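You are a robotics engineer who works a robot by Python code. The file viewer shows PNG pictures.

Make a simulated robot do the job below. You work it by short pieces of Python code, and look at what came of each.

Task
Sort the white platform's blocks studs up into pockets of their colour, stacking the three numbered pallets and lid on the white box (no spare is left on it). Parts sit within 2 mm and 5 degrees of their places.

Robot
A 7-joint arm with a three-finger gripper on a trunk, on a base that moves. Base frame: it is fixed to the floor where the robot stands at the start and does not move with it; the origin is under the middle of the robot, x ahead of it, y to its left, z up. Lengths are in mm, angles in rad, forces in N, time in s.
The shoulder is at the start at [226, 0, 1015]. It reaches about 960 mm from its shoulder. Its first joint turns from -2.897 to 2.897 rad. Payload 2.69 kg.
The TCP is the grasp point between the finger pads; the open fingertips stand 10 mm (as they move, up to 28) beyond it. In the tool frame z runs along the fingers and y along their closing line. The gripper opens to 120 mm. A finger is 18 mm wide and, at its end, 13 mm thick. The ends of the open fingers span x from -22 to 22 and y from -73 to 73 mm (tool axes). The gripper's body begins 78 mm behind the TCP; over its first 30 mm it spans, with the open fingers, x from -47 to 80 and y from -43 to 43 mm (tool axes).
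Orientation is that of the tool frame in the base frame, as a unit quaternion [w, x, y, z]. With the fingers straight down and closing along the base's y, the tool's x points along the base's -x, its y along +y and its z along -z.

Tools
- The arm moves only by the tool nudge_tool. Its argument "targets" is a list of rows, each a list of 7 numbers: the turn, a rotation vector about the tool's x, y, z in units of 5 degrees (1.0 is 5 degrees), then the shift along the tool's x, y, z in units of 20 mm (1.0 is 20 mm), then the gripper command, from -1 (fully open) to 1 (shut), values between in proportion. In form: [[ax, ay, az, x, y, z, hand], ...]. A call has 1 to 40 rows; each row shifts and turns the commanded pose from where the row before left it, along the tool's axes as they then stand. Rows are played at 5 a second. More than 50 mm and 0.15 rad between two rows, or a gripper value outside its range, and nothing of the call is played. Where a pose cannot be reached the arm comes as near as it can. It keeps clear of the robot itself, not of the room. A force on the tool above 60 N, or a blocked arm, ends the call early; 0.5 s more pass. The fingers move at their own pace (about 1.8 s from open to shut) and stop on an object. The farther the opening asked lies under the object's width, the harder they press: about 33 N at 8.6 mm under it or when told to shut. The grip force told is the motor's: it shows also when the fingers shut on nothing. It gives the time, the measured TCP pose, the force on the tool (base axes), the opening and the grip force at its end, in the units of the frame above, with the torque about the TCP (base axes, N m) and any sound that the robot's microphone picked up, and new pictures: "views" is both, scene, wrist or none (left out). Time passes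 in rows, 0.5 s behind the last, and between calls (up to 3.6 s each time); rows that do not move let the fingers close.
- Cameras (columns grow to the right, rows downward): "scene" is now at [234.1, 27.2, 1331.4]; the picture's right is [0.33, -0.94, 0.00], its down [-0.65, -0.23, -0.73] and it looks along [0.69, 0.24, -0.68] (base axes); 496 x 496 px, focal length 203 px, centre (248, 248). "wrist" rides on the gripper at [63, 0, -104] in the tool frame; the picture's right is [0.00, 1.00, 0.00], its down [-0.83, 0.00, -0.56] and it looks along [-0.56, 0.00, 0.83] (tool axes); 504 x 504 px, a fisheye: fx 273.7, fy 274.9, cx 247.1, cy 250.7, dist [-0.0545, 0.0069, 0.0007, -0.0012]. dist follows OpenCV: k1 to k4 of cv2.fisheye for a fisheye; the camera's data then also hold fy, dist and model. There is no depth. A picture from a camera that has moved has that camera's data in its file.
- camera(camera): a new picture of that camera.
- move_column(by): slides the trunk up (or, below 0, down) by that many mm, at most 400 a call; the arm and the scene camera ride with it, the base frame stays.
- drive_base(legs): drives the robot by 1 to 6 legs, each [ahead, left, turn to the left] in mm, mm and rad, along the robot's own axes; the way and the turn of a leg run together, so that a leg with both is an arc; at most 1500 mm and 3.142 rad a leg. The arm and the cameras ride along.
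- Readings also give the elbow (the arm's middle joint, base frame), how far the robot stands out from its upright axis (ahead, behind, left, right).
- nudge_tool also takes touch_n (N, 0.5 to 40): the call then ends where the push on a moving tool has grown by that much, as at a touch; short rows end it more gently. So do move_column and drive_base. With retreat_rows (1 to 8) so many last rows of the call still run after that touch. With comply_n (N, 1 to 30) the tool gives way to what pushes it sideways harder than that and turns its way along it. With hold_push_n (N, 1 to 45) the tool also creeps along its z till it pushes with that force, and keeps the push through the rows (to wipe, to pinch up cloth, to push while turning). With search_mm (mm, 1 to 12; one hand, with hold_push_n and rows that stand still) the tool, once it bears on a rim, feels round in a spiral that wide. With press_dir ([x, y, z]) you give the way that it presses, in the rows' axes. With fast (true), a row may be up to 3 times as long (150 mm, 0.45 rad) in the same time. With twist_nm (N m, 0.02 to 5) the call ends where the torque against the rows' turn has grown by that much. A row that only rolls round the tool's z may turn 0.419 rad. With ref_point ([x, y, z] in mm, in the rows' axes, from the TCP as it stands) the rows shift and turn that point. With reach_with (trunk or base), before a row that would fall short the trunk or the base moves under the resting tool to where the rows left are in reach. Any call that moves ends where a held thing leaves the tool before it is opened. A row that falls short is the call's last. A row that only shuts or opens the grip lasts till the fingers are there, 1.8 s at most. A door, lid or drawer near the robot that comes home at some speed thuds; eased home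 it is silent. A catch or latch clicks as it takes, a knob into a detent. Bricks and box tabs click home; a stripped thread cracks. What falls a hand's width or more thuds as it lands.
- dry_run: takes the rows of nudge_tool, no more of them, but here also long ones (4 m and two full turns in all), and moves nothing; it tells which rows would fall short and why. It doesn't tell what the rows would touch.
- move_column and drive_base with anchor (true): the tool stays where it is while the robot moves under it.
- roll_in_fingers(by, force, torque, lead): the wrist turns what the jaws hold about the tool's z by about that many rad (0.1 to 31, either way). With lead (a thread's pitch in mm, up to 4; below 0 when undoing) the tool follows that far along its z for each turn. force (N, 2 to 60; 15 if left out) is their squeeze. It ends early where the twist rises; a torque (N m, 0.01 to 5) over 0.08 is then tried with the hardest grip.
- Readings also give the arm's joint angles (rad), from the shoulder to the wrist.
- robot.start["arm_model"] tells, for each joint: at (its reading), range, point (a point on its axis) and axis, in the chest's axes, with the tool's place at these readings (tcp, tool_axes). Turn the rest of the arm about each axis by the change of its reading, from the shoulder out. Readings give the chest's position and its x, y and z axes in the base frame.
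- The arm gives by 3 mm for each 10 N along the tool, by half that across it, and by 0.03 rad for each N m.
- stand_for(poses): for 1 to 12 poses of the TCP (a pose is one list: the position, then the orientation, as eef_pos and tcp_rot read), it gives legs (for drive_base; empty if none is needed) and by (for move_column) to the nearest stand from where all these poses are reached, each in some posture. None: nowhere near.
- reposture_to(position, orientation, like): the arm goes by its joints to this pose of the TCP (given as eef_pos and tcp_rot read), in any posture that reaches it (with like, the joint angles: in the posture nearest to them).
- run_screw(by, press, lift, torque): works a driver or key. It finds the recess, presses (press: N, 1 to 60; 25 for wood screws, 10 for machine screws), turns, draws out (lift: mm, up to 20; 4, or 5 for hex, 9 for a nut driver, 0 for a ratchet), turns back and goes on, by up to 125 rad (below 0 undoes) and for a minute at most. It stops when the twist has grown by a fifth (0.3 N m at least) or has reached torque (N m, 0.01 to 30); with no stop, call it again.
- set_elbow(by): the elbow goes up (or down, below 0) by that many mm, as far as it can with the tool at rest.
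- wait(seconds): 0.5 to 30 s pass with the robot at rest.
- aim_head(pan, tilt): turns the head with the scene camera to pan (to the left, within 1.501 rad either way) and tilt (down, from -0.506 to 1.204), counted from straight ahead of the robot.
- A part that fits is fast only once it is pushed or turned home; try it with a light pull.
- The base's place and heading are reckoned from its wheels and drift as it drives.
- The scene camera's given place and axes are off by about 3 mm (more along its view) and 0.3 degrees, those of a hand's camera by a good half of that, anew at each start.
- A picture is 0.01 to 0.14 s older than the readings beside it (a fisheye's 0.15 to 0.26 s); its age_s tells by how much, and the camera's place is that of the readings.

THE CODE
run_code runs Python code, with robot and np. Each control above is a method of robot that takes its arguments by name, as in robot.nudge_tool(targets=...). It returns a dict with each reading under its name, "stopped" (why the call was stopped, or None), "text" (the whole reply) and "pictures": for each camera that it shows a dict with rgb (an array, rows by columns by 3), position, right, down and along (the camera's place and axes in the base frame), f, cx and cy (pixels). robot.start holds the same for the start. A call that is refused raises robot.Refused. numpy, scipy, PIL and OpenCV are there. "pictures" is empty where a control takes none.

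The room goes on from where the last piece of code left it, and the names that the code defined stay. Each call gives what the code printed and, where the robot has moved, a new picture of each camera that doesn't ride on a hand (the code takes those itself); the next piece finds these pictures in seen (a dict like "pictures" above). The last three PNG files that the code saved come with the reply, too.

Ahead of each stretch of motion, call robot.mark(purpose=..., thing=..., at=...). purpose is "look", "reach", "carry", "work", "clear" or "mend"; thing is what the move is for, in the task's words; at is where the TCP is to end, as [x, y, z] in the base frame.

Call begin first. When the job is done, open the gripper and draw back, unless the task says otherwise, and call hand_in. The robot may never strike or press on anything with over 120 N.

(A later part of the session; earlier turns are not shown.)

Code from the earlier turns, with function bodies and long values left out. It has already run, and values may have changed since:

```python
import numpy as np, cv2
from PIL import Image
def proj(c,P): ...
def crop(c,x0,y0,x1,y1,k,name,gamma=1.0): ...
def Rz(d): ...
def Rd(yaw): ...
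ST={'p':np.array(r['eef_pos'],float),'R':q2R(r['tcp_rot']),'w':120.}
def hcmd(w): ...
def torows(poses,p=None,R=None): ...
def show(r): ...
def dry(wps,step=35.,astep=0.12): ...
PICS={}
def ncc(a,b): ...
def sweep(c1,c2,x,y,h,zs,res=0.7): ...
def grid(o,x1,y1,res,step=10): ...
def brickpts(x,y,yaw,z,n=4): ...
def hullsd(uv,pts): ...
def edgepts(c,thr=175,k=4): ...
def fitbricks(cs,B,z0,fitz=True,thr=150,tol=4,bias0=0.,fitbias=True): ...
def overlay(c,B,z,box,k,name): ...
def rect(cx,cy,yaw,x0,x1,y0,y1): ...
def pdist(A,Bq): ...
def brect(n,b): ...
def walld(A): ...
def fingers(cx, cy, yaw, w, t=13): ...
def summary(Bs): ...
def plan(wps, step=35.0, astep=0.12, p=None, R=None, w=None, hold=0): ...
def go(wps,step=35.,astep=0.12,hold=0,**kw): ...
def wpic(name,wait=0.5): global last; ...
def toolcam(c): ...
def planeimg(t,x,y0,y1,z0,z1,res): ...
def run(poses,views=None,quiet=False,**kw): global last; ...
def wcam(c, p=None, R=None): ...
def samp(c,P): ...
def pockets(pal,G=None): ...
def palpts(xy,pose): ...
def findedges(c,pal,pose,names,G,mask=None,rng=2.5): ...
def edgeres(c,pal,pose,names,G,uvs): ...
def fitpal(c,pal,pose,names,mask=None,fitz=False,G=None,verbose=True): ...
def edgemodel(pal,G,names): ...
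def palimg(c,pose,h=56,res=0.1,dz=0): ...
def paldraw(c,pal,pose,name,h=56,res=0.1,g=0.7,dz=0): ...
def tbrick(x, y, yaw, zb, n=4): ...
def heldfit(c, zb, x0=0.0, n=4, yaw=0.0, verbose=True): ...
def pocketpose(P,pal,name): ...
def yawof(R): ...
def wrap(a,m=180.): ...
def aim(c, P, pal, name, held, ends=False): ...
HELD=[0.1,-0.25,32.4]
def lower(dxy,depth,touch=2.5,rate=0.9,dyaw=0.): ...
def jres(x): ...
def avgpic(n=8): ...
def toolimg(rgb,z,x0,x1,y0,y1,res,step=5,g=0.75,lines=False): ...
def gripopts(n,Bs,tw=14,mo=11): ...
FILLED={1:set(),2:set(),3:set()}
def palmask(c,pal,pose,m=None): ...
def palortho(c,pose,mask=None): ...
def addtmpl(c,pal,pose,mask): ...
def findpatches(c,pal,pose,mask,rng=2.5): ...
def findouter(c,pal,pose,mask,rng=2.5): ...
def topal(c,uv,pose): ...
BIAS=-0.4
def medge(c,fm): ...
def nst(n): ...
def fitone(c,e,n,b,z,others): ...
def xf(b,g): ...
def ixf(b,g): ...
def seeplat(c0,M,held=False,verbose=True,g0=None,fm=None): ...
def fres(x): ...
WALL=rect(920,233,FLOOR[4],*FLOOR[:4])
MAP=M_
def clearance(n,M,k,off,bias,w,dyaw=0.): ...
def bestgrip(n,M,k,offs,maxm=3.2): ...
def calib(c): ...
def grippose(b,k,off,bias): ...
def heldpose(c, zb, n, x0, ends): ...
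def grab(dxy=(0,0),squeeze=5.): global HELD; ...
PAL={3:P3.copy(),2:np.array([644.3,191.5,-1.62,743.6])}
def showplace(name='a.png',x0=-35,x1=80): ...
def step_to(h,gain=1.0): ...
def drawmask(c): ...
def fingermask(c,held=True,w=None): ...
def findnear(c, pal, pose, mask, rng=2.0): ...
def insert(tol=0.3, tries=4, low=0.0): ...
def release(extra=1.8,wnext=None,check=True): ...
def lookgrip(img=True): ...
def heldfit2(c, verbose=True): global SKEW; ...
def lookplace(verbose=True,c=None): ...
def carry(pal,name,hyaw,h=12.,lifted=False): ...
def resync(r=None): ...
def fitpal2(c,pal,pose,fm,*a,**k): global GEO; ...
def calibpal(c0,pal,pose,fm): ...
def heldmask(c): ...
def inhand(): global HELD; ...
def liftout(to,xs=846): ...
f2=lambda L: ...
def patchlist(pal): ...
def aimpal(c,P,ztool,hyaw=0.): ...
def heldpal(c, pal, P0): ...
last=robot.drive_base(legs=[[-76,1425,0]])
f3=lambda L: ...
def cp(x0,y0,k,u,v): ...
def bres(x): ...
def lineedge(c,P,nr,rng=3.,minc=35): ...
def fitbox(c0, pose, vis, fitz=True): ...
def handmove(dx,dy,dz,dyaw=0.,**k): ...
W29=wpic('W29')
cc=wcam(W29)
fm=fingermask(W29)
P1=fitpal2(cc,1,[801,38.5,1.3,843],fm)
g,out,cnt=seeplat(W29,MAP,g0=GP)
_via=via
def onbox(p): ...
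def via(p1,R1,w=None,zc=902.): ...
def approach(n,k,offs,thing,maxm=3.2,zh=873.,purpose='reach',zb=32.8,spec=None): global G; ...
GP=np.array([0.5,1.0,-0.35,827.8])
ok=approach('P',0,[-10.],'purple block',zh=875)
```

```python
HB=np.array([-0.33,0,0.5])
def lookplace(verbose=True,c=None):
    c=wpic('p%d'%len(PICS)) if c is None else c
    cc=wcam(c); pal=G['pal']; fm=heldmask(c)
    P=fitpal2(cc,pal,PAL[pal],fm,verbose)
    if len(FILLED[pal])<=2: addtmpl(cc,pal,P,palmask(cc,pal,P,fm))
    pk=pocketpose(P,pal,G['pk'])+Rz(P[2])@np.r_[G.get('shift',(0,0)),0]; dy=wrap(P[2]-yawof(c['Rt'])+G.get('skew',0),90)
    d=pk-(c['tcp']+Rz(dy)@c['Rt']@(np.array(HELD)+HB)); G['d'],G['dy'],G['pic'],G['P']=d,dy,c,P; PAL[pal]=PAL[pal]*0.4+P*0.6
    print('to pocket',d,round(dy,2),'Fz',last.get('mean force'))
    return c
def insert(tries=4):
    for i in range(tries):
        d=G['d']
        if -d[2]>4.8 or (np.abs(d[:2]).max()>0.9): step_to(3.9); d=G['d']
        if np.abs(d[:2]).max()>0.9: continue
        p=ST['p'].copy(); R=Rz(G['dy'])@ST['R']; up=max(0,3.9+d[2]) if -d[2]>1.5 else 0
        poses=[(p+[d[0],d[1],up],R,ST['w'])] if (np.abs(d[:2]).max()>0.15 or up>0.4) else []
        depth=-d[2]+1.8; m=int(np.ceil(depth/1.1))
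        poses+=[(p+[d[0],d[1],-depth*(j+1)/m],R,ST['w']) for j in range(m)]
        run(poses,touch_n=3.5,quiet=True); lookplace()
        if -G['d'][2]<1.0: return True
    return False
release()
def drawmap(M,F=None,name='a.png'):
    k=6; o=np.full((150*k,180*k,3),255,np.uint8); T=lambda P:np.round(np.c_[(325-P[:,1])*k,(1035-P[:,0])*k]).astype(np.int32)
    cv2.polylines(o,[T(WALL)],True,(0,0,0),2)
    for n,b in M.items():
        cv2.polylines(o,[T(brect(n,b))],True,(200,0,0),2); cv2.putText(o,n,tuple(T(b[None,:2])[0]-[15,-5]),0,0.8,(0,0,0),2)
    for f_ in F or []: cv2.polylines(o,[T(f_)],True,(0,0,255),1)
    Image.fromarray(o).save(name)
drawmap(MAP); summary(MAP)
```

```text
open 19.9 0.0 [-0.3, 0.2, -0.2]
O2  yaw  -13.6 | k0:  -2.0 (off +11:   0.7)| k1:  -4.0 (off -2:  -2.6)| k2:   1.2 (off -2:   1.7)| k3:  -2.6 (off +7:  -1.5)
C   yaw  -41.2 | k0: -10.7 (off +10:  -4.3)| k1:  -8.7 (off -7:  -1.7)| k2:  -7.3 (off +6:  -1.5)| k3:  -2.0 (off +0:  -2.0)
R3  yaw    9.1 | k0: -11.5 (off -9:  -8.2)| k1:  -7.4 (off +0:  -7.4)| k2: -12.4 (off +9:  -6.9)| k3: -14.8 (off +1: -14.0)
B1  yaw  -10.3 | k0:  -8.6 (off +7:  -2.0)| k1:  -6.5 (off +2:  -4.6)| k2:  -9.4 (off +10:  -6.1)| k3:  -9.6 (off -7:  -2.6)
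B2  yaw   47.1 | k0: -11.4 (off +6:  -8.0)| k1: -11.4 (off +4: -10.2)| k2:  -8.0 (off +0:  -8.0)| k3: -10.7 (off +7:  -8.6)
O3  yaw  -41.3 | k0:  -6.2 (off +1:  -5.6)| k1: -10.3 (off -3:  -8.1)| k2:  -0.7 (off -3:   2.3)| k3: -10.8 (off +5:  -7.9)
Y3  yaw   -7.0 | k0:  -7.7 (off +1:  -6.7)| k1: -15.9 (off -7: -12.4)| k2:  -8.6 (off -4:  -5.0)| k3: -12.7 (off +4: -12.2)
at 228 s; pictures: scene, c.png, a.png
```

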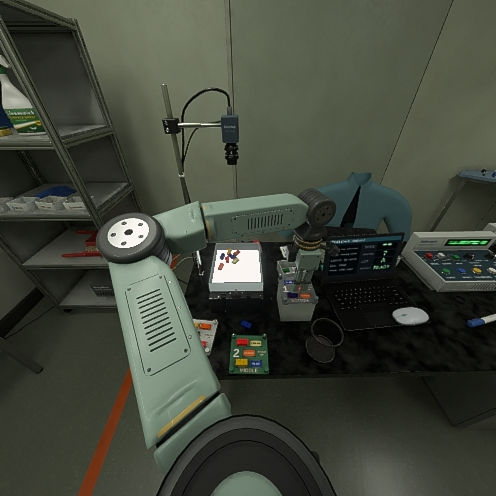

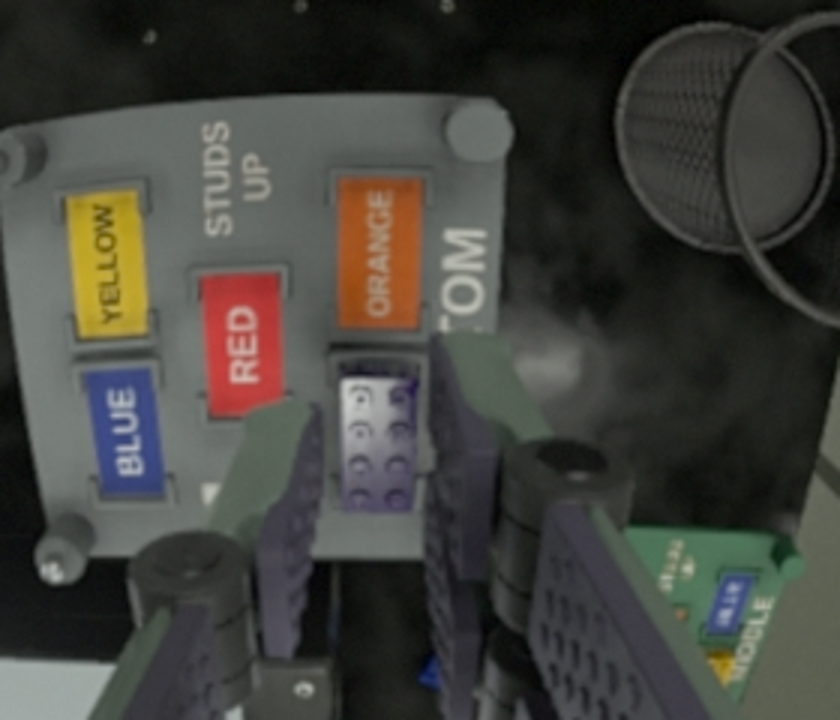

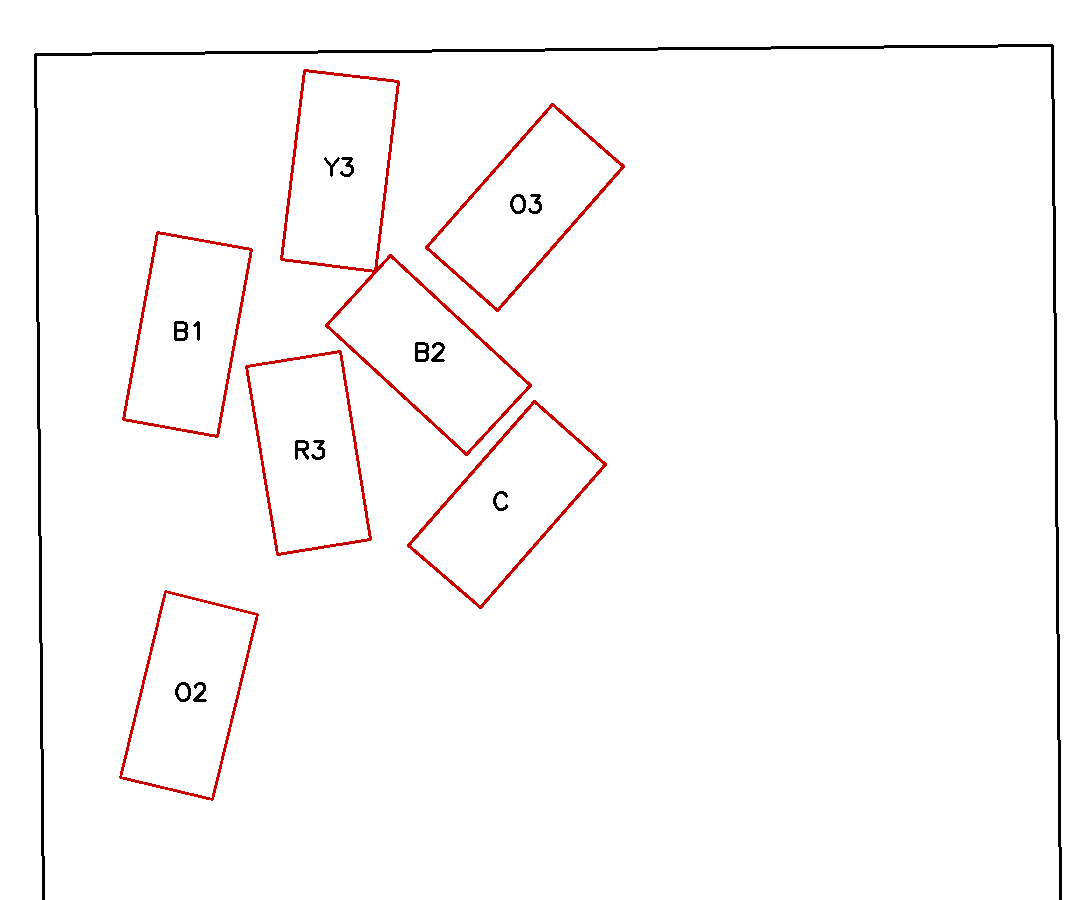

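```python
from scipy.optimize import differential_evolution
def optgrip(n,M,k,offr=(-12,12),dy=15,wmax=9):
    wd=15.8 if k%2==0 else 31.8
    f=lambda x:-(min(clearance(n,M,k,x[0],x[1],x[2],x[3]))-0.03*abs(x[3])-0.02*abs(x[0]))
    so=differential_evolution(f,[offr,(-4,4),(wd+1,wd+wmax),(-dy,dy)],seed=1,maxiter=30,popsize=10,tol=1e-3,polish=False)
    x=so.x; return x.round(1),np.round(clearance(n,M,k,*x),1)
def without(*a): return {n:b for n,b in MAP.items() if n not in a}
for rem,ns in [((),('O3','O2')),(('O3','C'),('B2','Y3','O2')),(('O3','C','B2'),('Y3','R3','O2')),(('O3','C','B2','Y3'),('R3','B1')),(('O3','C','B2','Y3','R3'),('B1','O2'))]:
    M=without(*rem); print('without',rem)
    for n in ns:
        print('  ',n,*[f'k{k} {optgrip(n,M,k,(-12,12) if k%2==0 else (-7,7))}'.replace('array','') for k in range(4)],sep='\n      ')
```

```text
without ()
  
      O3
      k0 (([ 0.8, -3.8, 17. ,  0. ]), ([-3.3, -3.2, -3.3]))
      k1 (([-6.2, -4. , 32.8, -1.6]), ([-3.7, -4.5, -0.8]))
      k2 (([-3.1,  1.9, 22.6, -0. ]), ([1.5, 1.5, 1.5]))
      k3 (([ 7. ,  3.5, 33. , -9.3]), ([-3.5, -6.9, -6.9]))
  
      O2
      k0 (([11.9, -0.8, 18.4, -0. ]), ([0.5, 5.4, 0.5]))
      k1 (([-0.8,  0. , 40.8, 13.6]), ([3.1, 3.2, 3.1]))
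      k2 (([-5.6,  2.9, 24.3, -0.3]), ([1.3, 1.4, 1.2]))
      k3 (([  2.4,  -0.9,  35.8, -14.9]), ([0.9, 0.9, 2.9]))
without ('O3', 'C')
  
      B2
      k0 (([ 8.5, -3.7, 17.5, -3.1]), ([-3.2, -3.2, 19.8]))
      k1 (([ 4.3,  0.3, 38.1, 14.9]), ([ 1.4, -2.2, 29.9]))
      k2 (([12. , -0.4, 24.7, 14.9]), ([ 1.1,  1.1, 23.1]))
      k3 (([ 1.2, -4. , 32.9, -9.9]), ([-3.2, -3.6, 15.6]))
  
      Y3
      k0 (([-10.4,  -3.3,  21. ,  15. ]), ([-2.6, -2.6,  9.2]))
      k1 (([-6.7,  4. , 32.9, 14.8]), ([-4.4, -8.5, -8.5]))
      k2 (([ 1. ,  4. , 24.7,  7.2]), ([-0.8, -1.1, -1.1]))
      k3 (([-5.3, -4. , 32.8,  7.5]), ([-3.8, -6.2, -6.6]))
  
      O2
      k0 (([11.9, -0.8, 18.4, -0. ]), ([0.5, 5.4, 0.5]))
      k1 (([-0.8,  0. , 40.8, 13.6]), ([3.1, 3.2, 3.1]))
      k2 (([-5.6,  2.9, 24.3, -0.3]), ([1.3, 1.4, 1.2]))
      k3 (([  2.4,  -0.9,  35.8, -14.9]), ([0.9, 0.9, 2.9]))
without ('O3', 'C', 'B2')
  
      Y3
      k0 (([-10.4,  -3.3,  21. ,  15. ]), ([-2.6, -2.6,  9.2]))
      k1 (([-7. ,  4. , 32.8, -9. ]), ([-4.5, -6.1, -6.1]))
      k2 (([ 2.9,  0.3, 24.8, -4.1]), ([3.7, 3.7, 3.7]))
      k3 (([-0.2, -4. , 32.8,  7.5]), ([-3.1, -3.5, -6.6]))
  
      R3
      k0 (([-11.1,  -1.5,  18.6,  15. ]), ([-2.2, -2.2, 20.6]))
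      k1 (([-7. ,  2.4, 35.3,  3.5]), ([-0.8, -0.8, 34.5]))
      k2 (([ 7.5,  0.9, 24.6, -0.6]), ([ 3.5,  3.5, 19.5]))
      k3 (([  7. ,  -1.3,  33.7, -15. ]), ([-1.6, -1.6, 31.8]))
  
      O2
      k0 (([11.9, -0.8, 18.4, -0. ]), ([0.5, 5.4, 0.5]))
      k1 (([-0.8,  0. , 40.8, 13.6]), ([3.1, 3.2, 3.1]))
      k2 (([-5.6,  2.9, 24.3, -0.3]), ([1.3, 1.4, 1.2]))
      k3 (([  2.4,  -0.9,  35.8, -14.9]), ([0.9, 0.9, 2.9]))
without ('O3', 'C', 'B2', 'Y3')
  
      R3
      k0 (([-11.1,  -1.5,  18.6,  15. ]), ([-2.2, -2.2, 20.6]))
      k1 (([-7. ,  2.1, 37.9,  6.7]), ([ 0.5,  0.5, 32.9]))
      k2 (([ 7.5,  0.9, 24.6, -0.6]), ([ 3.5,  3.5, 19.5]))
      k3 (([  7. ,  -1.9,  35. , -15. ]), ([-1.6, -1.6, 31.8]))
  
      B1
      k0 (([12. , -2. , 21.3,  0. ]), ([0.7, 1.2, 0.8]))
      k1 (([ 6. ,  4. , 40.4, 10.7]), ([-0.8, -3.2, -3.2]))
      k2 (([ 6.8, -2.7, 16.8, -5.3]), ([-3.7, -3.7, -3.7]))
      k3 (([-0. , -0. , 40.8, -0. ]), ([4.5, 7.3, 7.1]))
without ('O3', 'C', 'B2', 'Y3', 'R3')
  
      B1
      k0 (([12. , -2.2, 21.7,  0. ]), ([ 0.7, 32.8,  0.8]))
      k1 (([-6.9,  0. , 40.7,  1.4]), ([4.3, 9.3, 4.4]))
      k2 (([-12. ,   2.5,  24.7,   0.1]), ([ 2. , 33.5,  2. ]))
      k3 (([ 0. , -0. , 40.8,  0. ]), ([4.5, 9.3, 7.1]))
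  
      O2
      k0 (([11.9, -0.8, 18.4, -0. ]), ([0.5, 8.2, 0.5]))
      k1 (([-7. ,  0. , 40.8,  5. ]), ([4.2, 9.8, 4.3]))
      k2 (([-11.9,   0.4,  20.8,  -0.2]), ([ 2.1, 16.6,  2.1]))
      k3 (([-0.1, -0. , 40.8,  0. ]), ([4.5, 8.5, 7.4]))
at 228 s; pictures: none, as the robot has not moved
```

```python
def grippose(b,k,off,bias,dyaw=None):
    dyaw=G.get('dyaw',0.) if dyaw is None else dyaw
    yaw=b[2]+90*k+dyaw; return b[:2]+Rz(yaw)[:2,:2]@[off,bias+0.25],yaw
def approach(n,k,offs,thing,maxm=3.2,zh=873.,purpose='reach',zb=32.8,spec=None,stand=(0,0),dyaw=0.):
    global G
    off,bias,w,cl=spec or bestgrip(n,MAP,k,offs,maxm); G=dict(n=n,k=k,off=off,bias=bias,w=w,thing=thing,zb=zb,dyaw=dyaw); print(G,cl)
    xy,yaw=grippose(xf(MAP[n],GP),k,off,bias); p1=np.r_[xy+stand,zh]
    robot.mark(purpose=purpose,thing=thing,at=[float(xy[0]),float(xy[1]),860.])
    if ST['p'][0]>800 and not onbox(ST['p']):
        p0=ST['p']; wp=[(np.r_[p0[:2],max(p0[2],zh+2)],None,None),(p1,Rd(yaw),w)]
    else: wp=via(p1,Rd(yaw),w)
    go(wp,step=38 if ST['w']<60 else 28,astep=0.14,quiet=True)
    lookgrip()
    return G['ok']
def fine(h=7.5):
    # to just over the studs, and look again
    d=G['d']; go([(ST['p']+[d[0],d[1],d[2]+h],Rz(G['dy'])@ST['R'],None)],step=6,quiet=True); lookgrip(); return G['ok']
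GP=np.array([2.0,1.2,-0.45,827.2])
ok=approach('O3',2,None,'orange block',spec=(-3.0,1.4,21.6,clearance('O3',MAP,2,-3,1.4,21.6)),stand=(-4,0),zh=875)
if ok: fine(8)
```

```text
{'n': 'O3', 'k': 2, 'off': -3.0, 'bias': 1.4, 'w': 21.6, 'thing': 'orange block', 'zb': 32.8, 'dyaw': 0.0} (np.float64(1.5000000000000109), np.float64(1.4108608260588), np.float64(1.6233370377465175))
plat [  2.54   1.87  -0.59 826.04] floor in tool 47.46 rms 0.5 moved {'R3': [0.8, 0.1, 0.3], 'B2': [-0.6, -1.3, -2.2], 'Y3': [-0.9, 0.5, -1.0]}
to grip [  3.43  -0.22 -14.66] -1.07 pts 196 unexplained 0 q7 0.272
plat [  2.41   0.44  -0.45 828.57] floor in tool 40.73 rms 0.63 moved {'R3': [1.5, 0.2, 1.2], 'B1': [1.0, 0.3, 4.1], 'Y3': [2.3, -1.4, 5.8]}
to grip [ 1.   -0.31 -7.93] -0.04 pts 250 unexplained 0 q7 0.297
at 232 s; pictures: scene, a.png
```

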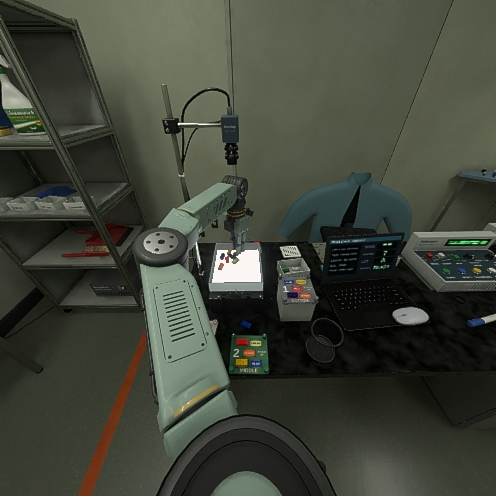

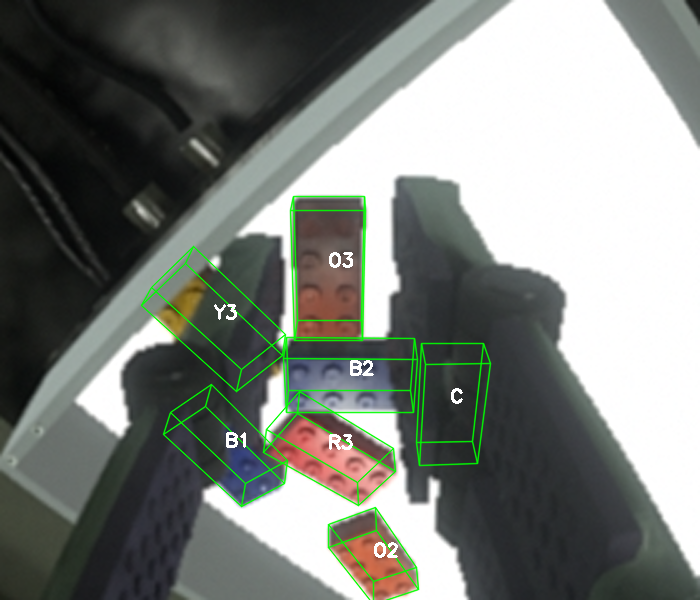

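```python
MAP0={'O2':np.array([919.11,293.58,-13.65]),'C':np.array([950.95,240.52,-41.16]),'R3':np.array([959.55,273.6,9.13]),'B1':np.array([979.34,293.84,-10.27]),'B2':np.array([975.87,253.67,47.13]),'O3':np.array([1000.53,237.6,-41.28]),'Y3':np.array([1006.6,268.45,-6.98])}
MAP={n:b.copy() for n,b in MAP0.items()}
if grab((-0.2,0)):
    inhand(); MAP={n:b.copy() for n,b in MAP0.items()}
    c=liftout([771,17,876],xs=975); x=heldfit2(c); print(heldpose(c,HELD[2],G['n'],HELD[0],G['ends']))
    g,out,cnt=seeplat(c,MAP,g0=GP,fm=heldmask(c)); overlay(wcam(c),out,g[3],(60,60,440,340),2.5,'a.png')
```

```text
t 234.1 pos [1004.9, 234.1, 858.6] err [ 0.97 -0.3  -1.81] rot err [0.04 0.11 0.03] F [-0.7, -0.5, -0.2] w 15.7 g 16.1 stop None
   q [-0.572, 1.77, 1.688, 1.025, 1.342, 1.578, 0.295] elbow [665.5, 358.8, 1082.5] []
plat [  4.35   0.72  -0.3  826.34] floor in tool 32.26 rms 0.59 moved {'Y3': [0.4, -1.6, 6.2]}
held [-3.45 -0.25 32.26] near,far -3.7 nan skew 0.3 w 15.7
held fit x, skew [-3.39  0.14] 108 rms 0.45
(np.float64(-3.65000000000002), np.float64(-2.8999999999999995), np.float64(0.8681178714103349))
plat [  3.43   1.02  -0.45 827.87] floor in tool 68.73 rms 0.41 moved {'O2': [1.0, -0.3, -0.5]}
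at 237 s; pictures: scene, b.png, a.png
```

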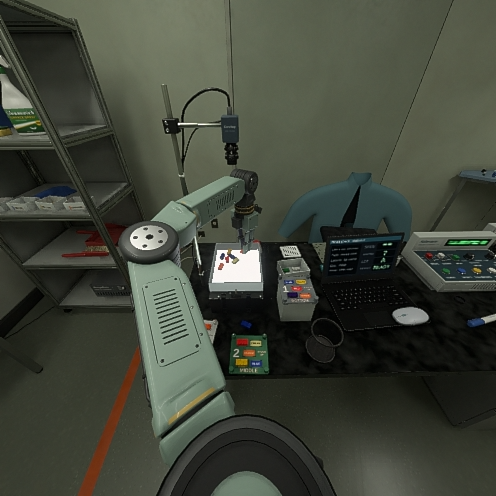

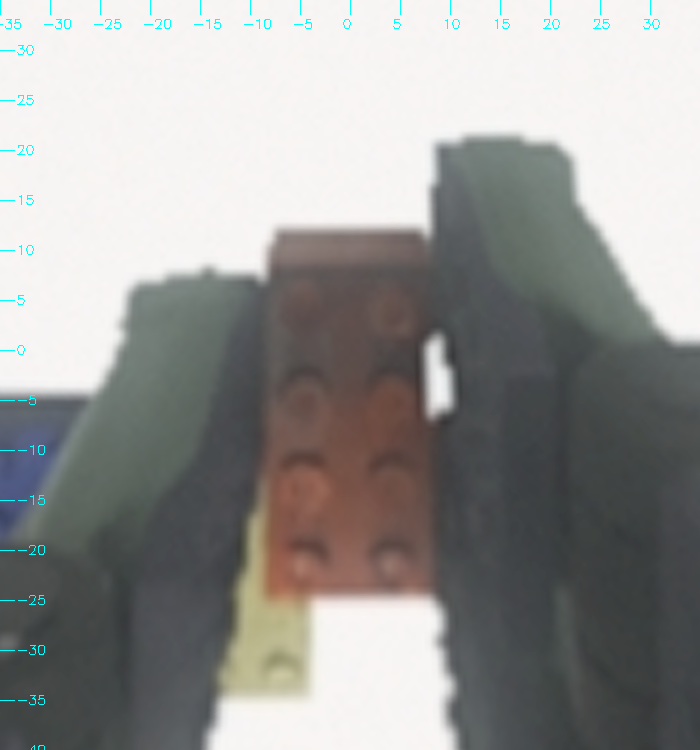

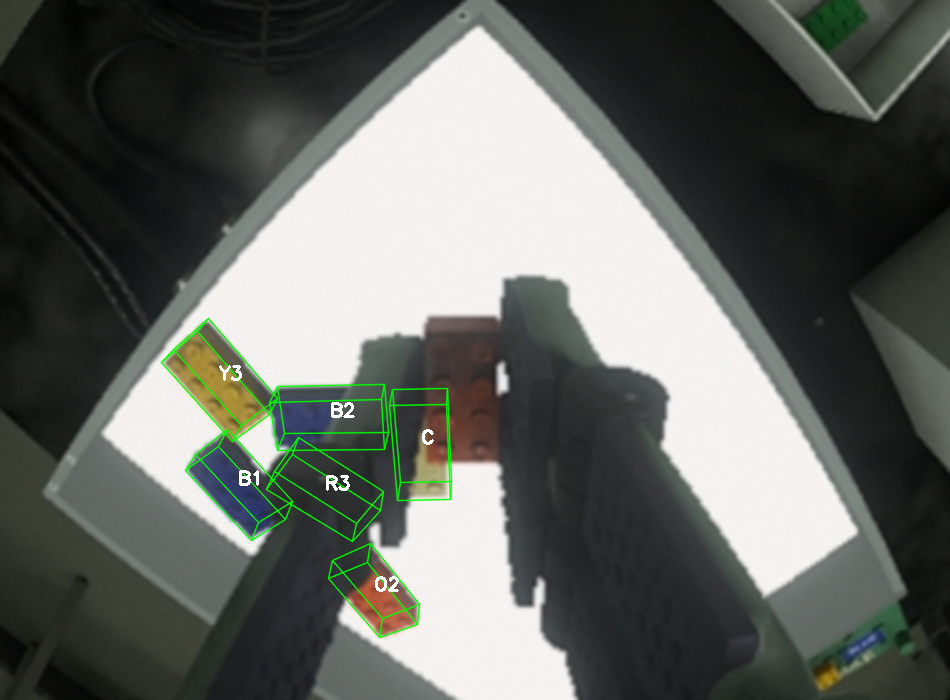

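```python
HELD=[-3.45,-0.25,32.6]; G['skew']=0
P=PAL[1]; R=Rd(P[2]+270); p1=pocketpose(P,1,'NR')-R@np.array(HELD)+[0,0,13]
rr=robot.dry_run(targets=torows(plan(via(p1,R)[1:]+[(p1-[0,0,14],None,None)],38,0.14))); print(rr['text'])
print([np.round(w[0]) for w in via(p1,R)],last['joint angles'])
```

```text
every row is in reach
[array([970., 203., 894.]), array([951., 185., 903.]), array([771.,  20., 907.]), array([771.,  20., 889.])] [-0.618, 1.834, 1.642, 1.183, 1.3, 1.606, 0.175]
at 237 s; pictures: scene
```

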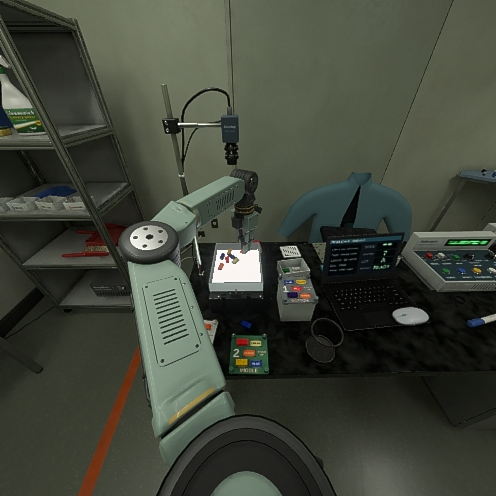

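```python
carry(1,'NR',270,h=12,lifted=True)
if np.abs(G['d'][:2]).max()<6 and abs(G['dy'])<3: print(insert())
showplace()
```

```text
t 241.0 pos [770.7, 18.3, 888.8] err [-0.63 -1.15  1.26] rot err [-0.08  0.08  0.15] F [0.3, 0.5, -0.1] w 15.7 g 16.1 stop None
   q [-0.595, 1.943, 1.552, 1.909, 1.211, 1.466, -2.894] elbow [644.9, 355.3, 1146.6] []
pal 1 [800.3   39.33   0.36 843.18] sd [0.02 0.02 0.03 0.06] lab (67, 0.13) txt (28, 0.05) out (39, 0.09) near 21 0.16
to pocket [  0.61   4.32 -12.42] -0.29 Fz [0.22, -0.07, -0.06]
pal 1 [801.67  39.47   0.37 842.7 ] sd [0.02 0.02 0.03 0.06] lab (54, 0.12) txt (24, 0.04) out (41, 0.08) near 14 0.1
to pocket [-0.73 -1.14 -3.81] -0.27 Fz [0.2, 0.29, 0.15]
pal 1 [801.77  39.15   0.39 841.98] sd [0.02 0.02 0.03 0.06] lab (57, 0.13) txt (24, 0.05) out (40, 0.07) near 14 0.1
to pocket [ 0.27 -0.07 -3.93] 0.23 Fz [-0.06, -0.13, 0.03]
STOPPED stopped in row 6: the force on the tool changed by as much as was asked; the commanded pose now lies on the row's line, as far along as the tool got
pal 1 [800.56  39.2    0.39 843.36] sd [0.02 0.02 0.03 0.06] lab (60, 0.14) txt (24, 0.03) out (40, 0.1) near 14 0.1
to pocket [ 0.17 -0.12 -0.65] 0.22 Fz [0.02, -0.5, -0.04]
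True
at 246 s; pictures: scene, a.png
```

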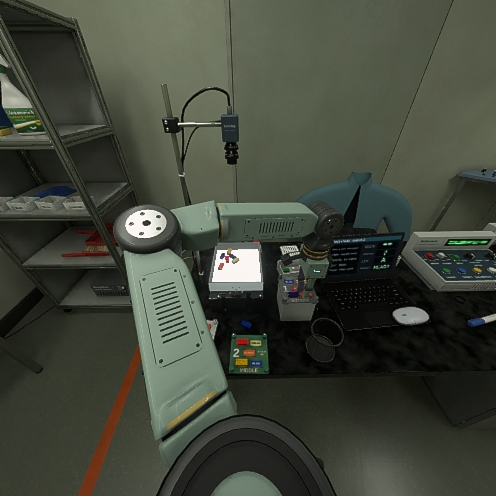

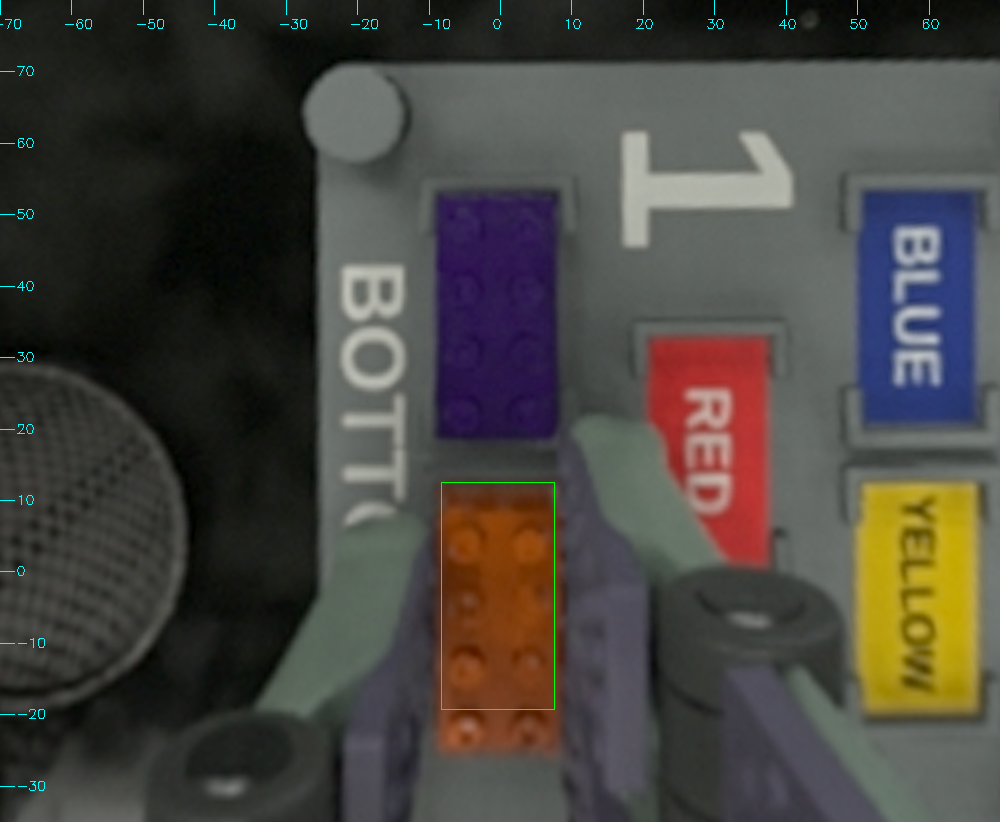

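```python
release(extra=3.6)
GP=np.array([3.0,1.0,-0.45,827.4])
print(clearance('C',MAP,2,27.6,17.6,22.4))
ok=approach('C',2,None,'cream block',spec=(27.6,17.8,22.6,None),zh=875,zb=32.5); print(ok)
```

```text
open 19.2 0.0 [0.6, 0.0, 0.6]
(np.float64(2.6999999999999247), np.float64(6.486294903287541), np.float64(47.9362320571045))
{'n': 'C', 'k': 2, 'off': 27.6, 'bias': 17.8, 'w': 22.6, 'thing': 'cream block', 'zb': 32.5, 'dyaw': 0.0} None
plat [  2.99   1.86  -0.12 825.47] floor in tool 47.03 rms 0.42 moved {}
to grip [  0.07   0.44 -14.53] -1.51 pts 332 unexplained 0 q7 0.063
True
at 253 s; pictures: scene, c.png, a.png
```

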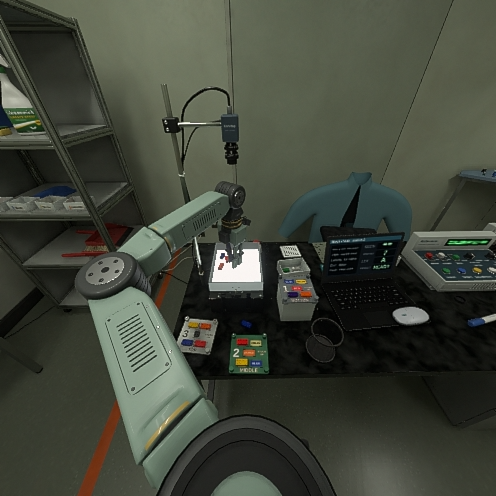

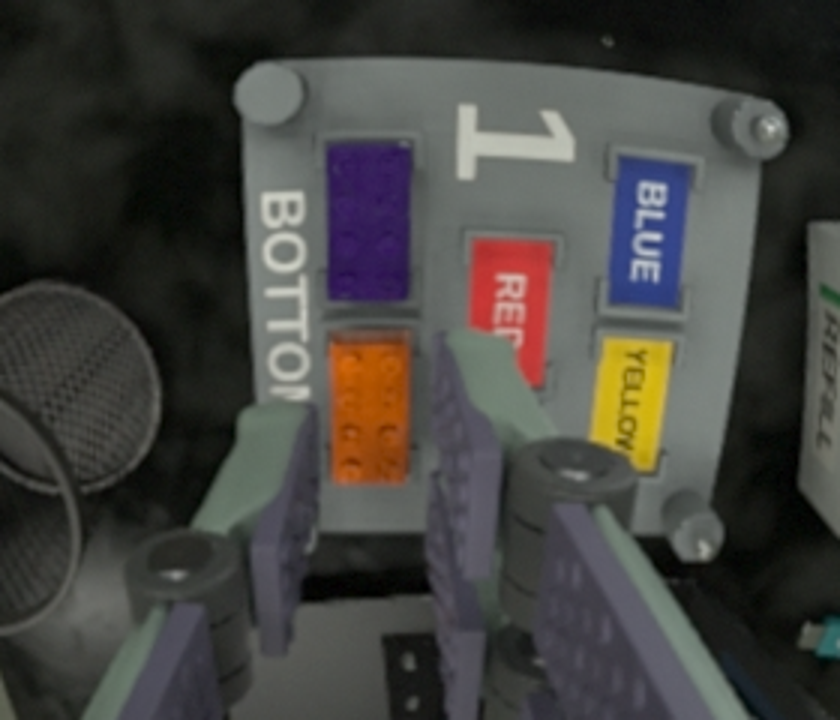

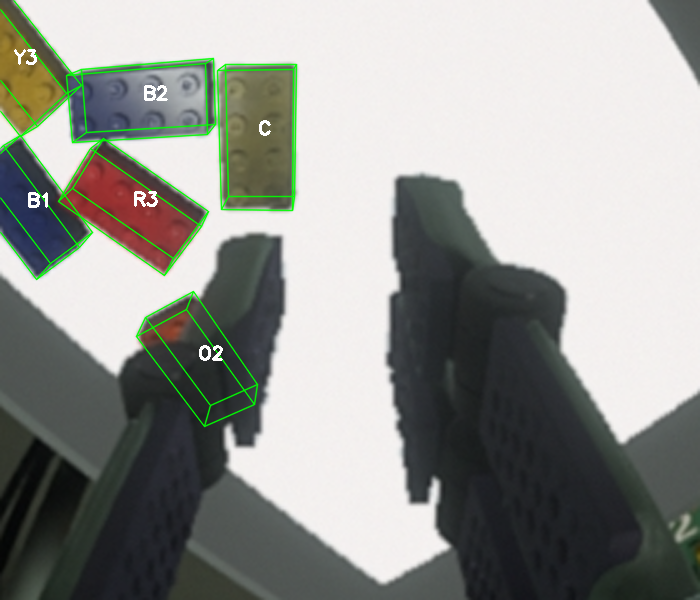

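```python
def pushdown():
    p0=ST['p'].copy(); d=G['d']; R=Rz(G['dy'])@ST['R']; m=int(np.ceil(-d[2]/3.5))
    r=run([(p0+[d[0],d[1],d[2]*(i+1)/m],R,ST['w']) for i in range(m)],touch_n=4.0,quiet=True); return not r['stopped']
def refind(n,guess,c):
    cc=wcam(c); M={m:MAP[m] for m in MAP if m!=n}; g,out,cnt=seeplat(c,M,g0=G['g'])
    e=medge(cc,fingermask(c)); best=None
    for dx in(-5,0,5):
        for dy in(-5,0,5):
            for da in(-20,-10,0,10,20):
                b=xf(np.array(guess)+[dx,dy,da],g); D=hullsd(proj(cc,brickpts(*b,g[3],4)),e); s=(np.abs(D-BIAS)<2.5).sum()-(D<-4).sum()
                if best is None or s>best[0]: best=(s,b)
    b=best[1]
    for _ in range(3): b,k=fitone(cc,e,n,b,g[3],out)
    MAP[n]=ixf(b,g); print(n,MAP[n],k)
robot.mark(purpose='work',thing='cream block',at=[float(v) for v in ST['p']+ST['R']@[28,1,14.5]])
if pushdown():
    p=ST['p'].copy(); R=ST['R']
    go([(p+R@[28,1.0,0],None,None)],step=6,quiet=True)
    p=ST['p'].copy(); robot.mark(purpose='reach',thing='cream block',at=[float(v) for v in p+R@[28,-17.6,0]])
    go([(p+R@[-2,0,-5],None,None),(p+R@[-1,0,-15],None,None),(p+R@[28,-17.6,-15],None,None)],step=[6,10,16],quiet=True)
    c=wpic('u1'); refind('C',MAP['C']+[25.3*0.752,-25.3*0.659,0],c)
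    G.update(off=-3.,bias=0.); print(bestgrip('C',MAP,2,[-3.,-5])); lookgrip()
```

```text
plat [  1.86   1.62  -0.38 827.64] floor in tool 47.06 rms 0.44 moved {'R3': [0.9, -0.2, -0.6], 'B2': [-0.3, 0.3, -2.5]}
C [970.83 222.23 -42.97] 312
(-3.0, 0.0, 22.19999999999998, array([ 3.2,  3.8, 30. ]))
plat [  1.84   1.59  -0.39 827.46] floor in tool 47.24 rms 0.38 moved {}
to grip [  1.38  -0.08 -14.74] -0.08 pts 316 unexplained 0 q7 0.178
at 259 s; pictures: scene, a.png
```

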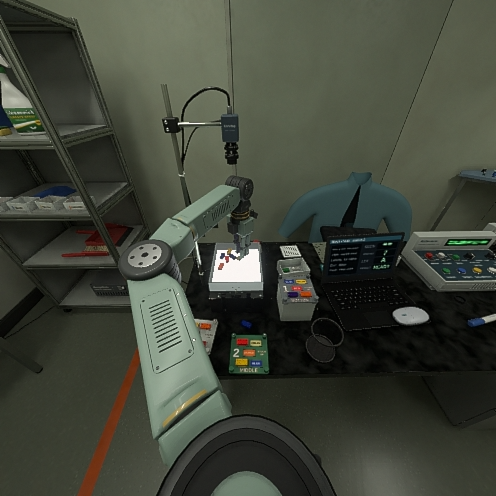

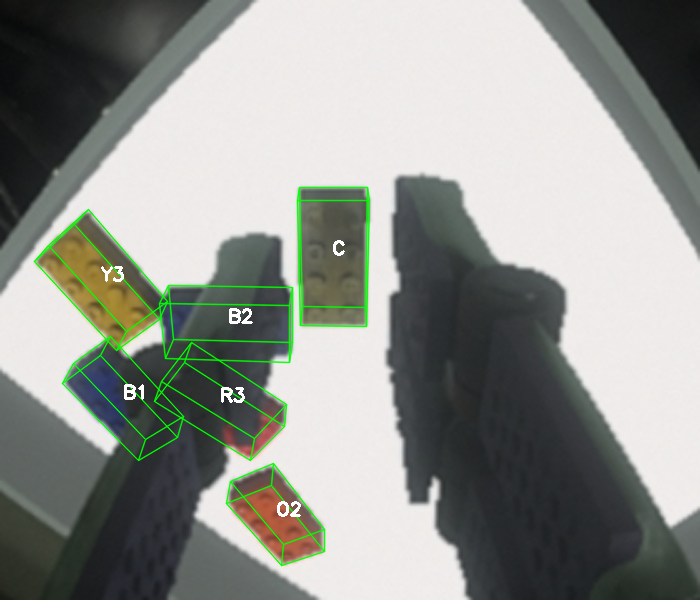

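```python
PAL[2]=np.array([645.0,194.0,-1.8,743.3]); G['zb']=32.8; G['d'][2]+=0.5
if grab():
    inhand()
    if abs(HELD[0]+3)<2 and 31<HELD[2]<34.5:
        carry(2,'FR',90,h=14); showplace('b.png')
        if np.abs(G['d'][:2]).max()<6 and abs(G['dy'])<3: print(insert())
        showplace()
```

```text
t 260.8 pos [975.4, 222.4, 860.5] err [ 0.34  2.1  -0.72] rot err [0.19 0.17 0.14] F [0.4, -0.3, -0.5] w 16.0 g 16.1 stop None
   q [-0.648, 1.682, 1.513, 1.206, 1.489, 1.669, 0.175] elbow [656.1, 386.9, 1057.8] []
plat [  3.08   3.28  -0.4  827.99] floor in tool 32.51 rms 0.47 moved {'O2': [1.0, -0.3, -0.6], 'R3': [0.7, 0.2, 3.9]}
held [-2.98 -0.25 32.51] near,far -3.05 -2.9 skew 0.6 w 16.0
t 264.5 pos [670.7, 167.2, 788.1] err [-2.7  -1.57 -1.71] rot err [-0.16 -0.16  0.18] F [-0.5, 0.6, -1.1] w 16.0 g 16.3 stop None
   q [-1.11, 1.602, 1.557, 2.4, 1.539, 1.553, 0.297] elbow [544.7, 505.8, 1028.7] []
pal 2 [644.15 195.18  -1.47 741.32] sd [0.12 0.17 0.1  0.24] lab (17, 0.14) txt (10, 0.06) out (5, 0.05) near 7 -0.08
to pocket [  1.84   3.83 -14.06] 0.16 Fz [0.17, -0.03, -0.12]
pal 2 [645.5  195.34  -1.49 741.91] sd [0.1  0.13 0.09 0.18] lab (21, 0.15) txt (14, 0.05) out (7, 0.16) near 7 -0.12
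to pocket [-0.52 -0.02 -3.87] 0.14 Fz [0.14, -0.14, 0.2]
STOPPED stopped in row 5: the force on the tool changed by as much as was asked; the commanded pose now lies on the row's line, as far along as the tool got
pal 2 [646.   195.53  -1.33 741.83] sd [0.1  0.14 0.09 0.18] lab (22, 0.14) txt (14, 0.05) out (5, 0.04) near 7 -0.11
to pocket [-0.65  0.34 -1.35] 0.29 Fz [0.1, -0.04, 0.14]
STOPPED stopped in row 4: the force on the tool changed by as much as was asked; the commanded pose now lies on the row's line, as far along as the tool got
pal 2 [645.12 197.05  -1.24 742.08] sd [0.1  0.14 0.09 0.18] lab (20, 0.16) txt (14, 0.05) out (6, 0.08) near 7 -0.1
to pocket [-0.05  0.16 -1.1 ] -0.11 Fz [0.19, -0.03, 0.25]
STOPPED stopped in row 4: the force on the tool changed by as much as was asked; the commanded pose now lies on the row's line, as far along as the tool got
pal 2 [645.12 197.11  -1.25 742.01] sd [0.1  0.13 0.09 0.18] lab (20, 0.15) txt (14, 0.05) out (7, 0.08) near 7 -0.09
to pocket [-0.05  0.22 -1.17] -0.12 Fz [0.0, 0.55, 0.41]
STOPPED stopped in row 4: the force on the tool changed by as much as was asked; the commanded pose now lies on the row's line, as far along as the tool got
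pal 2 [645.33 196.55  -1.17 741.46] sd [0.1  0.13 0.09 0.17] lab (20, 0.15) txt (14, 0.04) out (7, 0.05) near 7 -0.1
to pocket [-0.    0.2  -1.12] -0.04 Fz [0.07, -0.11, 0.19]
False
at 274 s; pictures: scene, b.png, a.png
```

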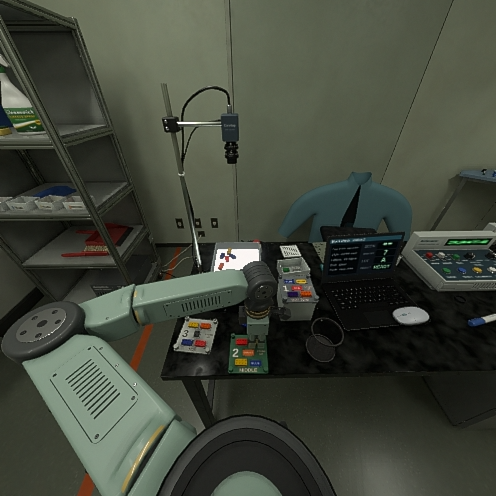

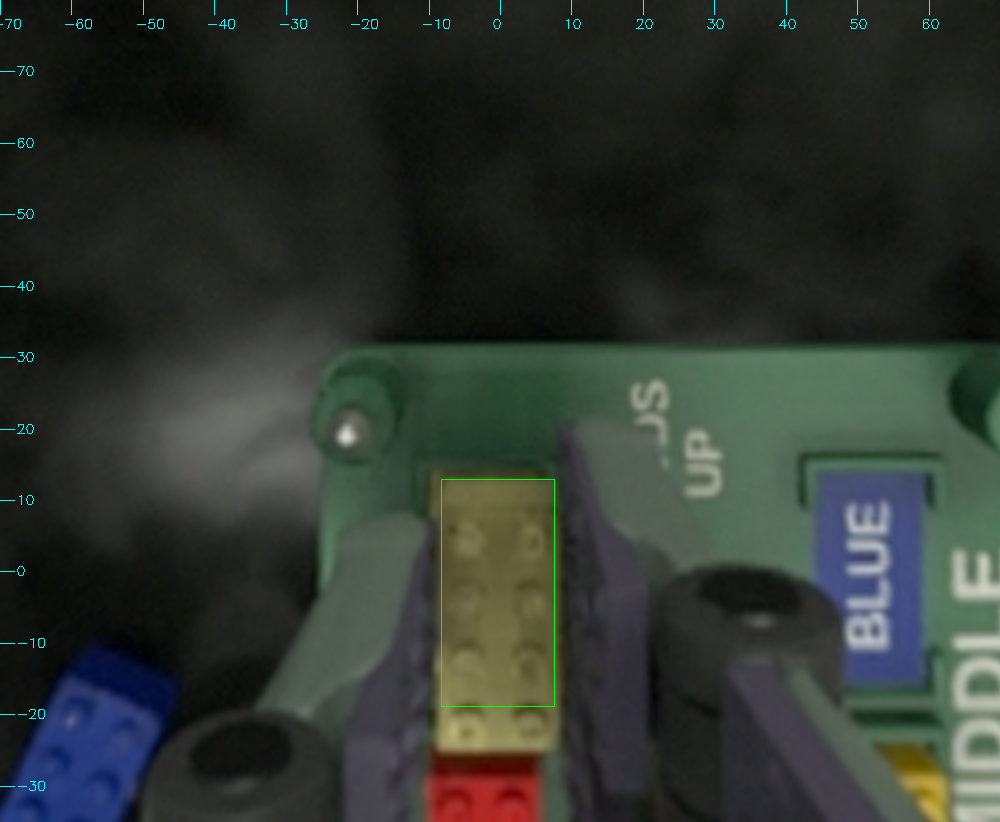

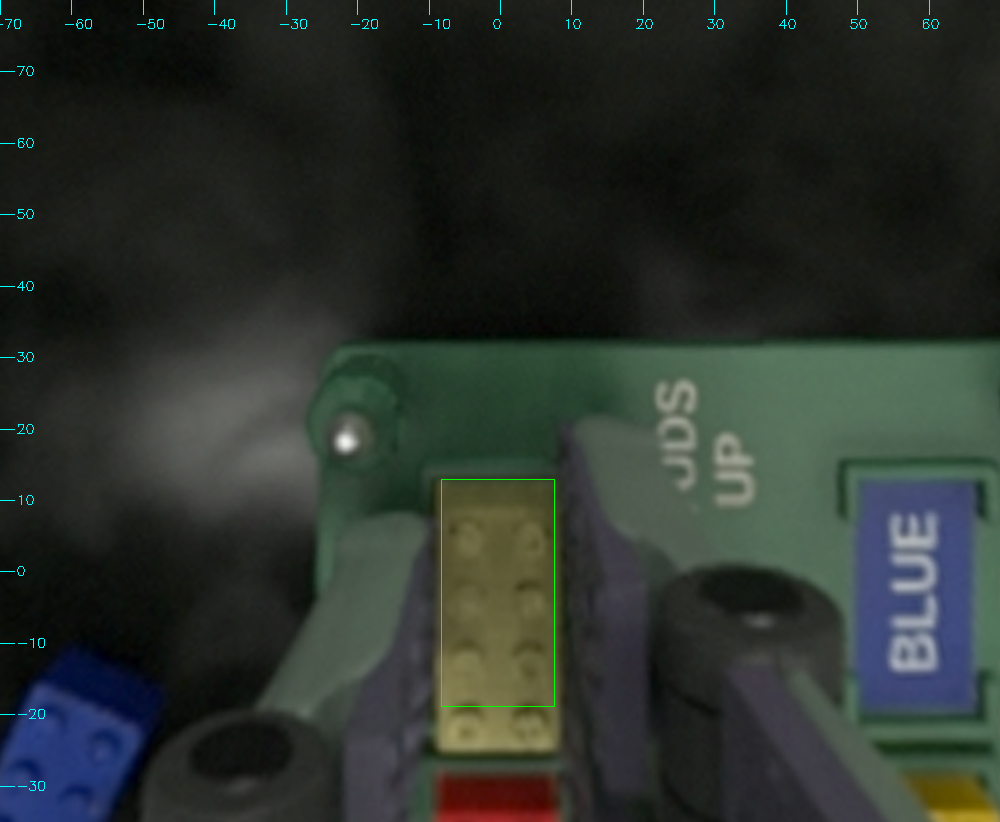

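```python
def insert(tries=3):
    for i in range(tries):
        d=G['d']
        if -d[2]>4.9 or (np.abs(d[:2]).max()>0.9): step_to(4.1); d=G['d']
        if np.abs(d[:2]).max()>0.9: continue
        p=ST['p'].copy(); R=Rz(G['dy'])@ST['R']; up=max(0,4.0+d[2])
        poses=[(p+[d[0],d[1],up],R,ST['w'])] if (np.abs(d[:2]).max()>0.15 or up>0.4) else []
        depth=-d[2]+1.8; m=int(np.ceil(depth/1.1))
        poses+=[(p+[d[0],d[1],-depth*(j+1)/m],R,ST['w']) for j in range(m)]
        run(poses,touch_n=3.5,quiet=True); lookplace()
        if -G['d'][2]<1.8: return True
    return False
release(extra=3.6)
print(MAP)
MAP={n:MAP0[n].copy() for n in MAP}
print('B2',optgrip('B2',MAP,2,(0,12)),optgrip('B2',MAP,2,(0,14),dy=25,wmax=14))
M=without('B2'); print('R3 k1',optgrip('R3',M,1,(-11,0),dy=10))
M=without('B2','Y3'); print('R3 k1 no Y3',optgrip('R3',M,1,(-11,0),dy=10))
M=without('B2','R3'); print('O2 k3',optgrip('O2',M,3,(1.5,4),dy=3),'B1 k3',optgrip('B1',M,3,(-8,8),dy=15),'B1 k1',optgrip('B1',M,1,(-8,8),dy=15))
```

```text
open 19.2 0.0 [0.8, 0.8, 0.0]
{'O2': array([920.09, 293.31, -14.28]), 'R3': array([959.55, 273.6 ,   9.13]), 'B1': array([979.34, 293.84, -10.27]), 'B2': array([975.87, 253.67,  47.13]), 'Y3': array([1006.6 ,  268.45,   -6.98])}
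B2 (array([11.9, -0.2, 24.7, 14.4]), array([ 1.,  1., 23.])) (array([14. , -0.6, 29.8, 19. ]), array([ 2.9,  2.9, 21.7]))
R3 k1 (array([-11. ,   3.1,  38.8,  -4.2]), array([-0.2, -0.2, 35.1]))
R3 k1 no Y3 (array([-11. ,   0.7,  40.7,   4.9]), array([ 3.8,  3.8, 29.4]))
O2 k3 (array([ 1.5,  0. , 40.8,  0. ]), array([4.5, 8.6, 8.9])) B1 k3 (array([-7.2,  3.9, 40.7,  3.2]), array([ 0.4, -0.9, -0.9])) B1 k1 (array([-2.8,  0. , 40.8,  7.3]), array([3.6, 3.6, 3.6]))
at 276 s; pictures: scene, c.png
```

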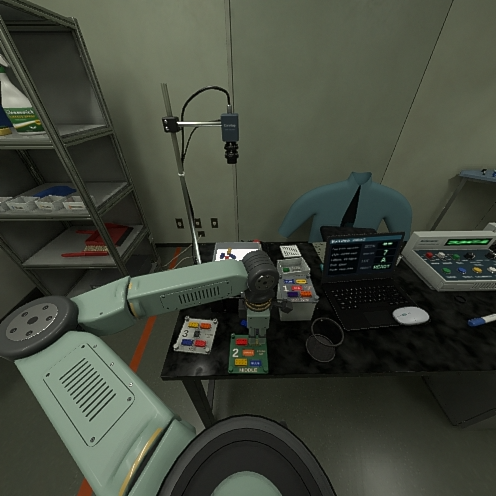

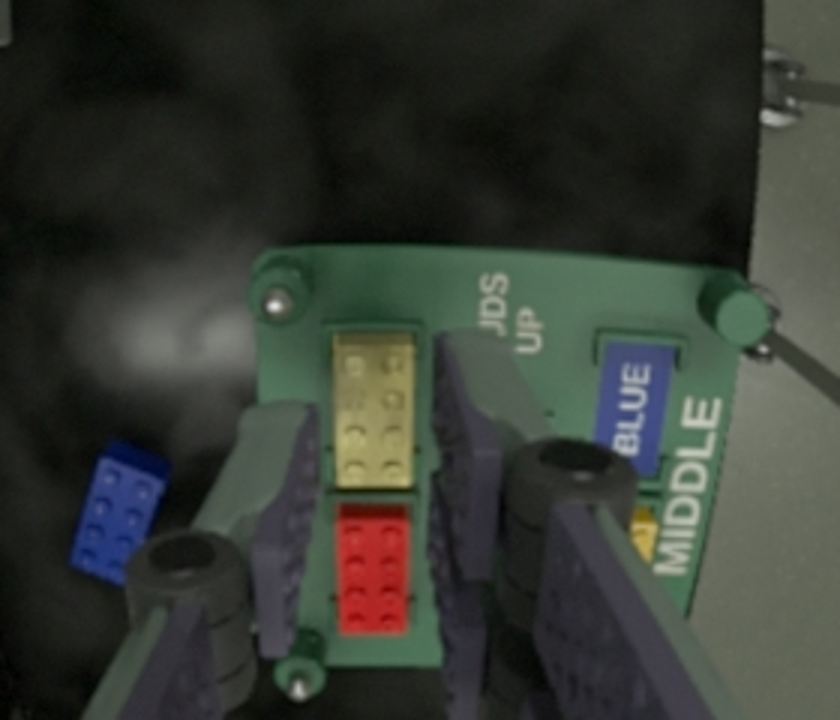

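```python
best=None
for off in(12,12.5,13):
    for dyw in np.arange(10,31,2.):
        for bias in np.arange(0,12,0.25):
            cl=clearance('B2',MAP,2,off,bias,40,dyw); s=min(cl)-0.03*dyw
            if best is None or s>best[0]: best=(s,off,bias,dyw,cl)
print(best)
_,off,bias,dyw,cl=best
b=MAP['B2']; yaw=b[2]+180+dyw; drawmap(MAP,fingers(*(b[:2]+Rz(yaw)[:2,:2]@[off,bias]),yaw,40),'b.png')
```

```text
(np.float64(3.6327619174971604), 13, np.float64(1.0), np.float64(28.0), (np.float64(4.56011616811885), np.float64(4.47276191749716), np.float64(14.549185599539584)))
at 276 s; pictures: b.png
```

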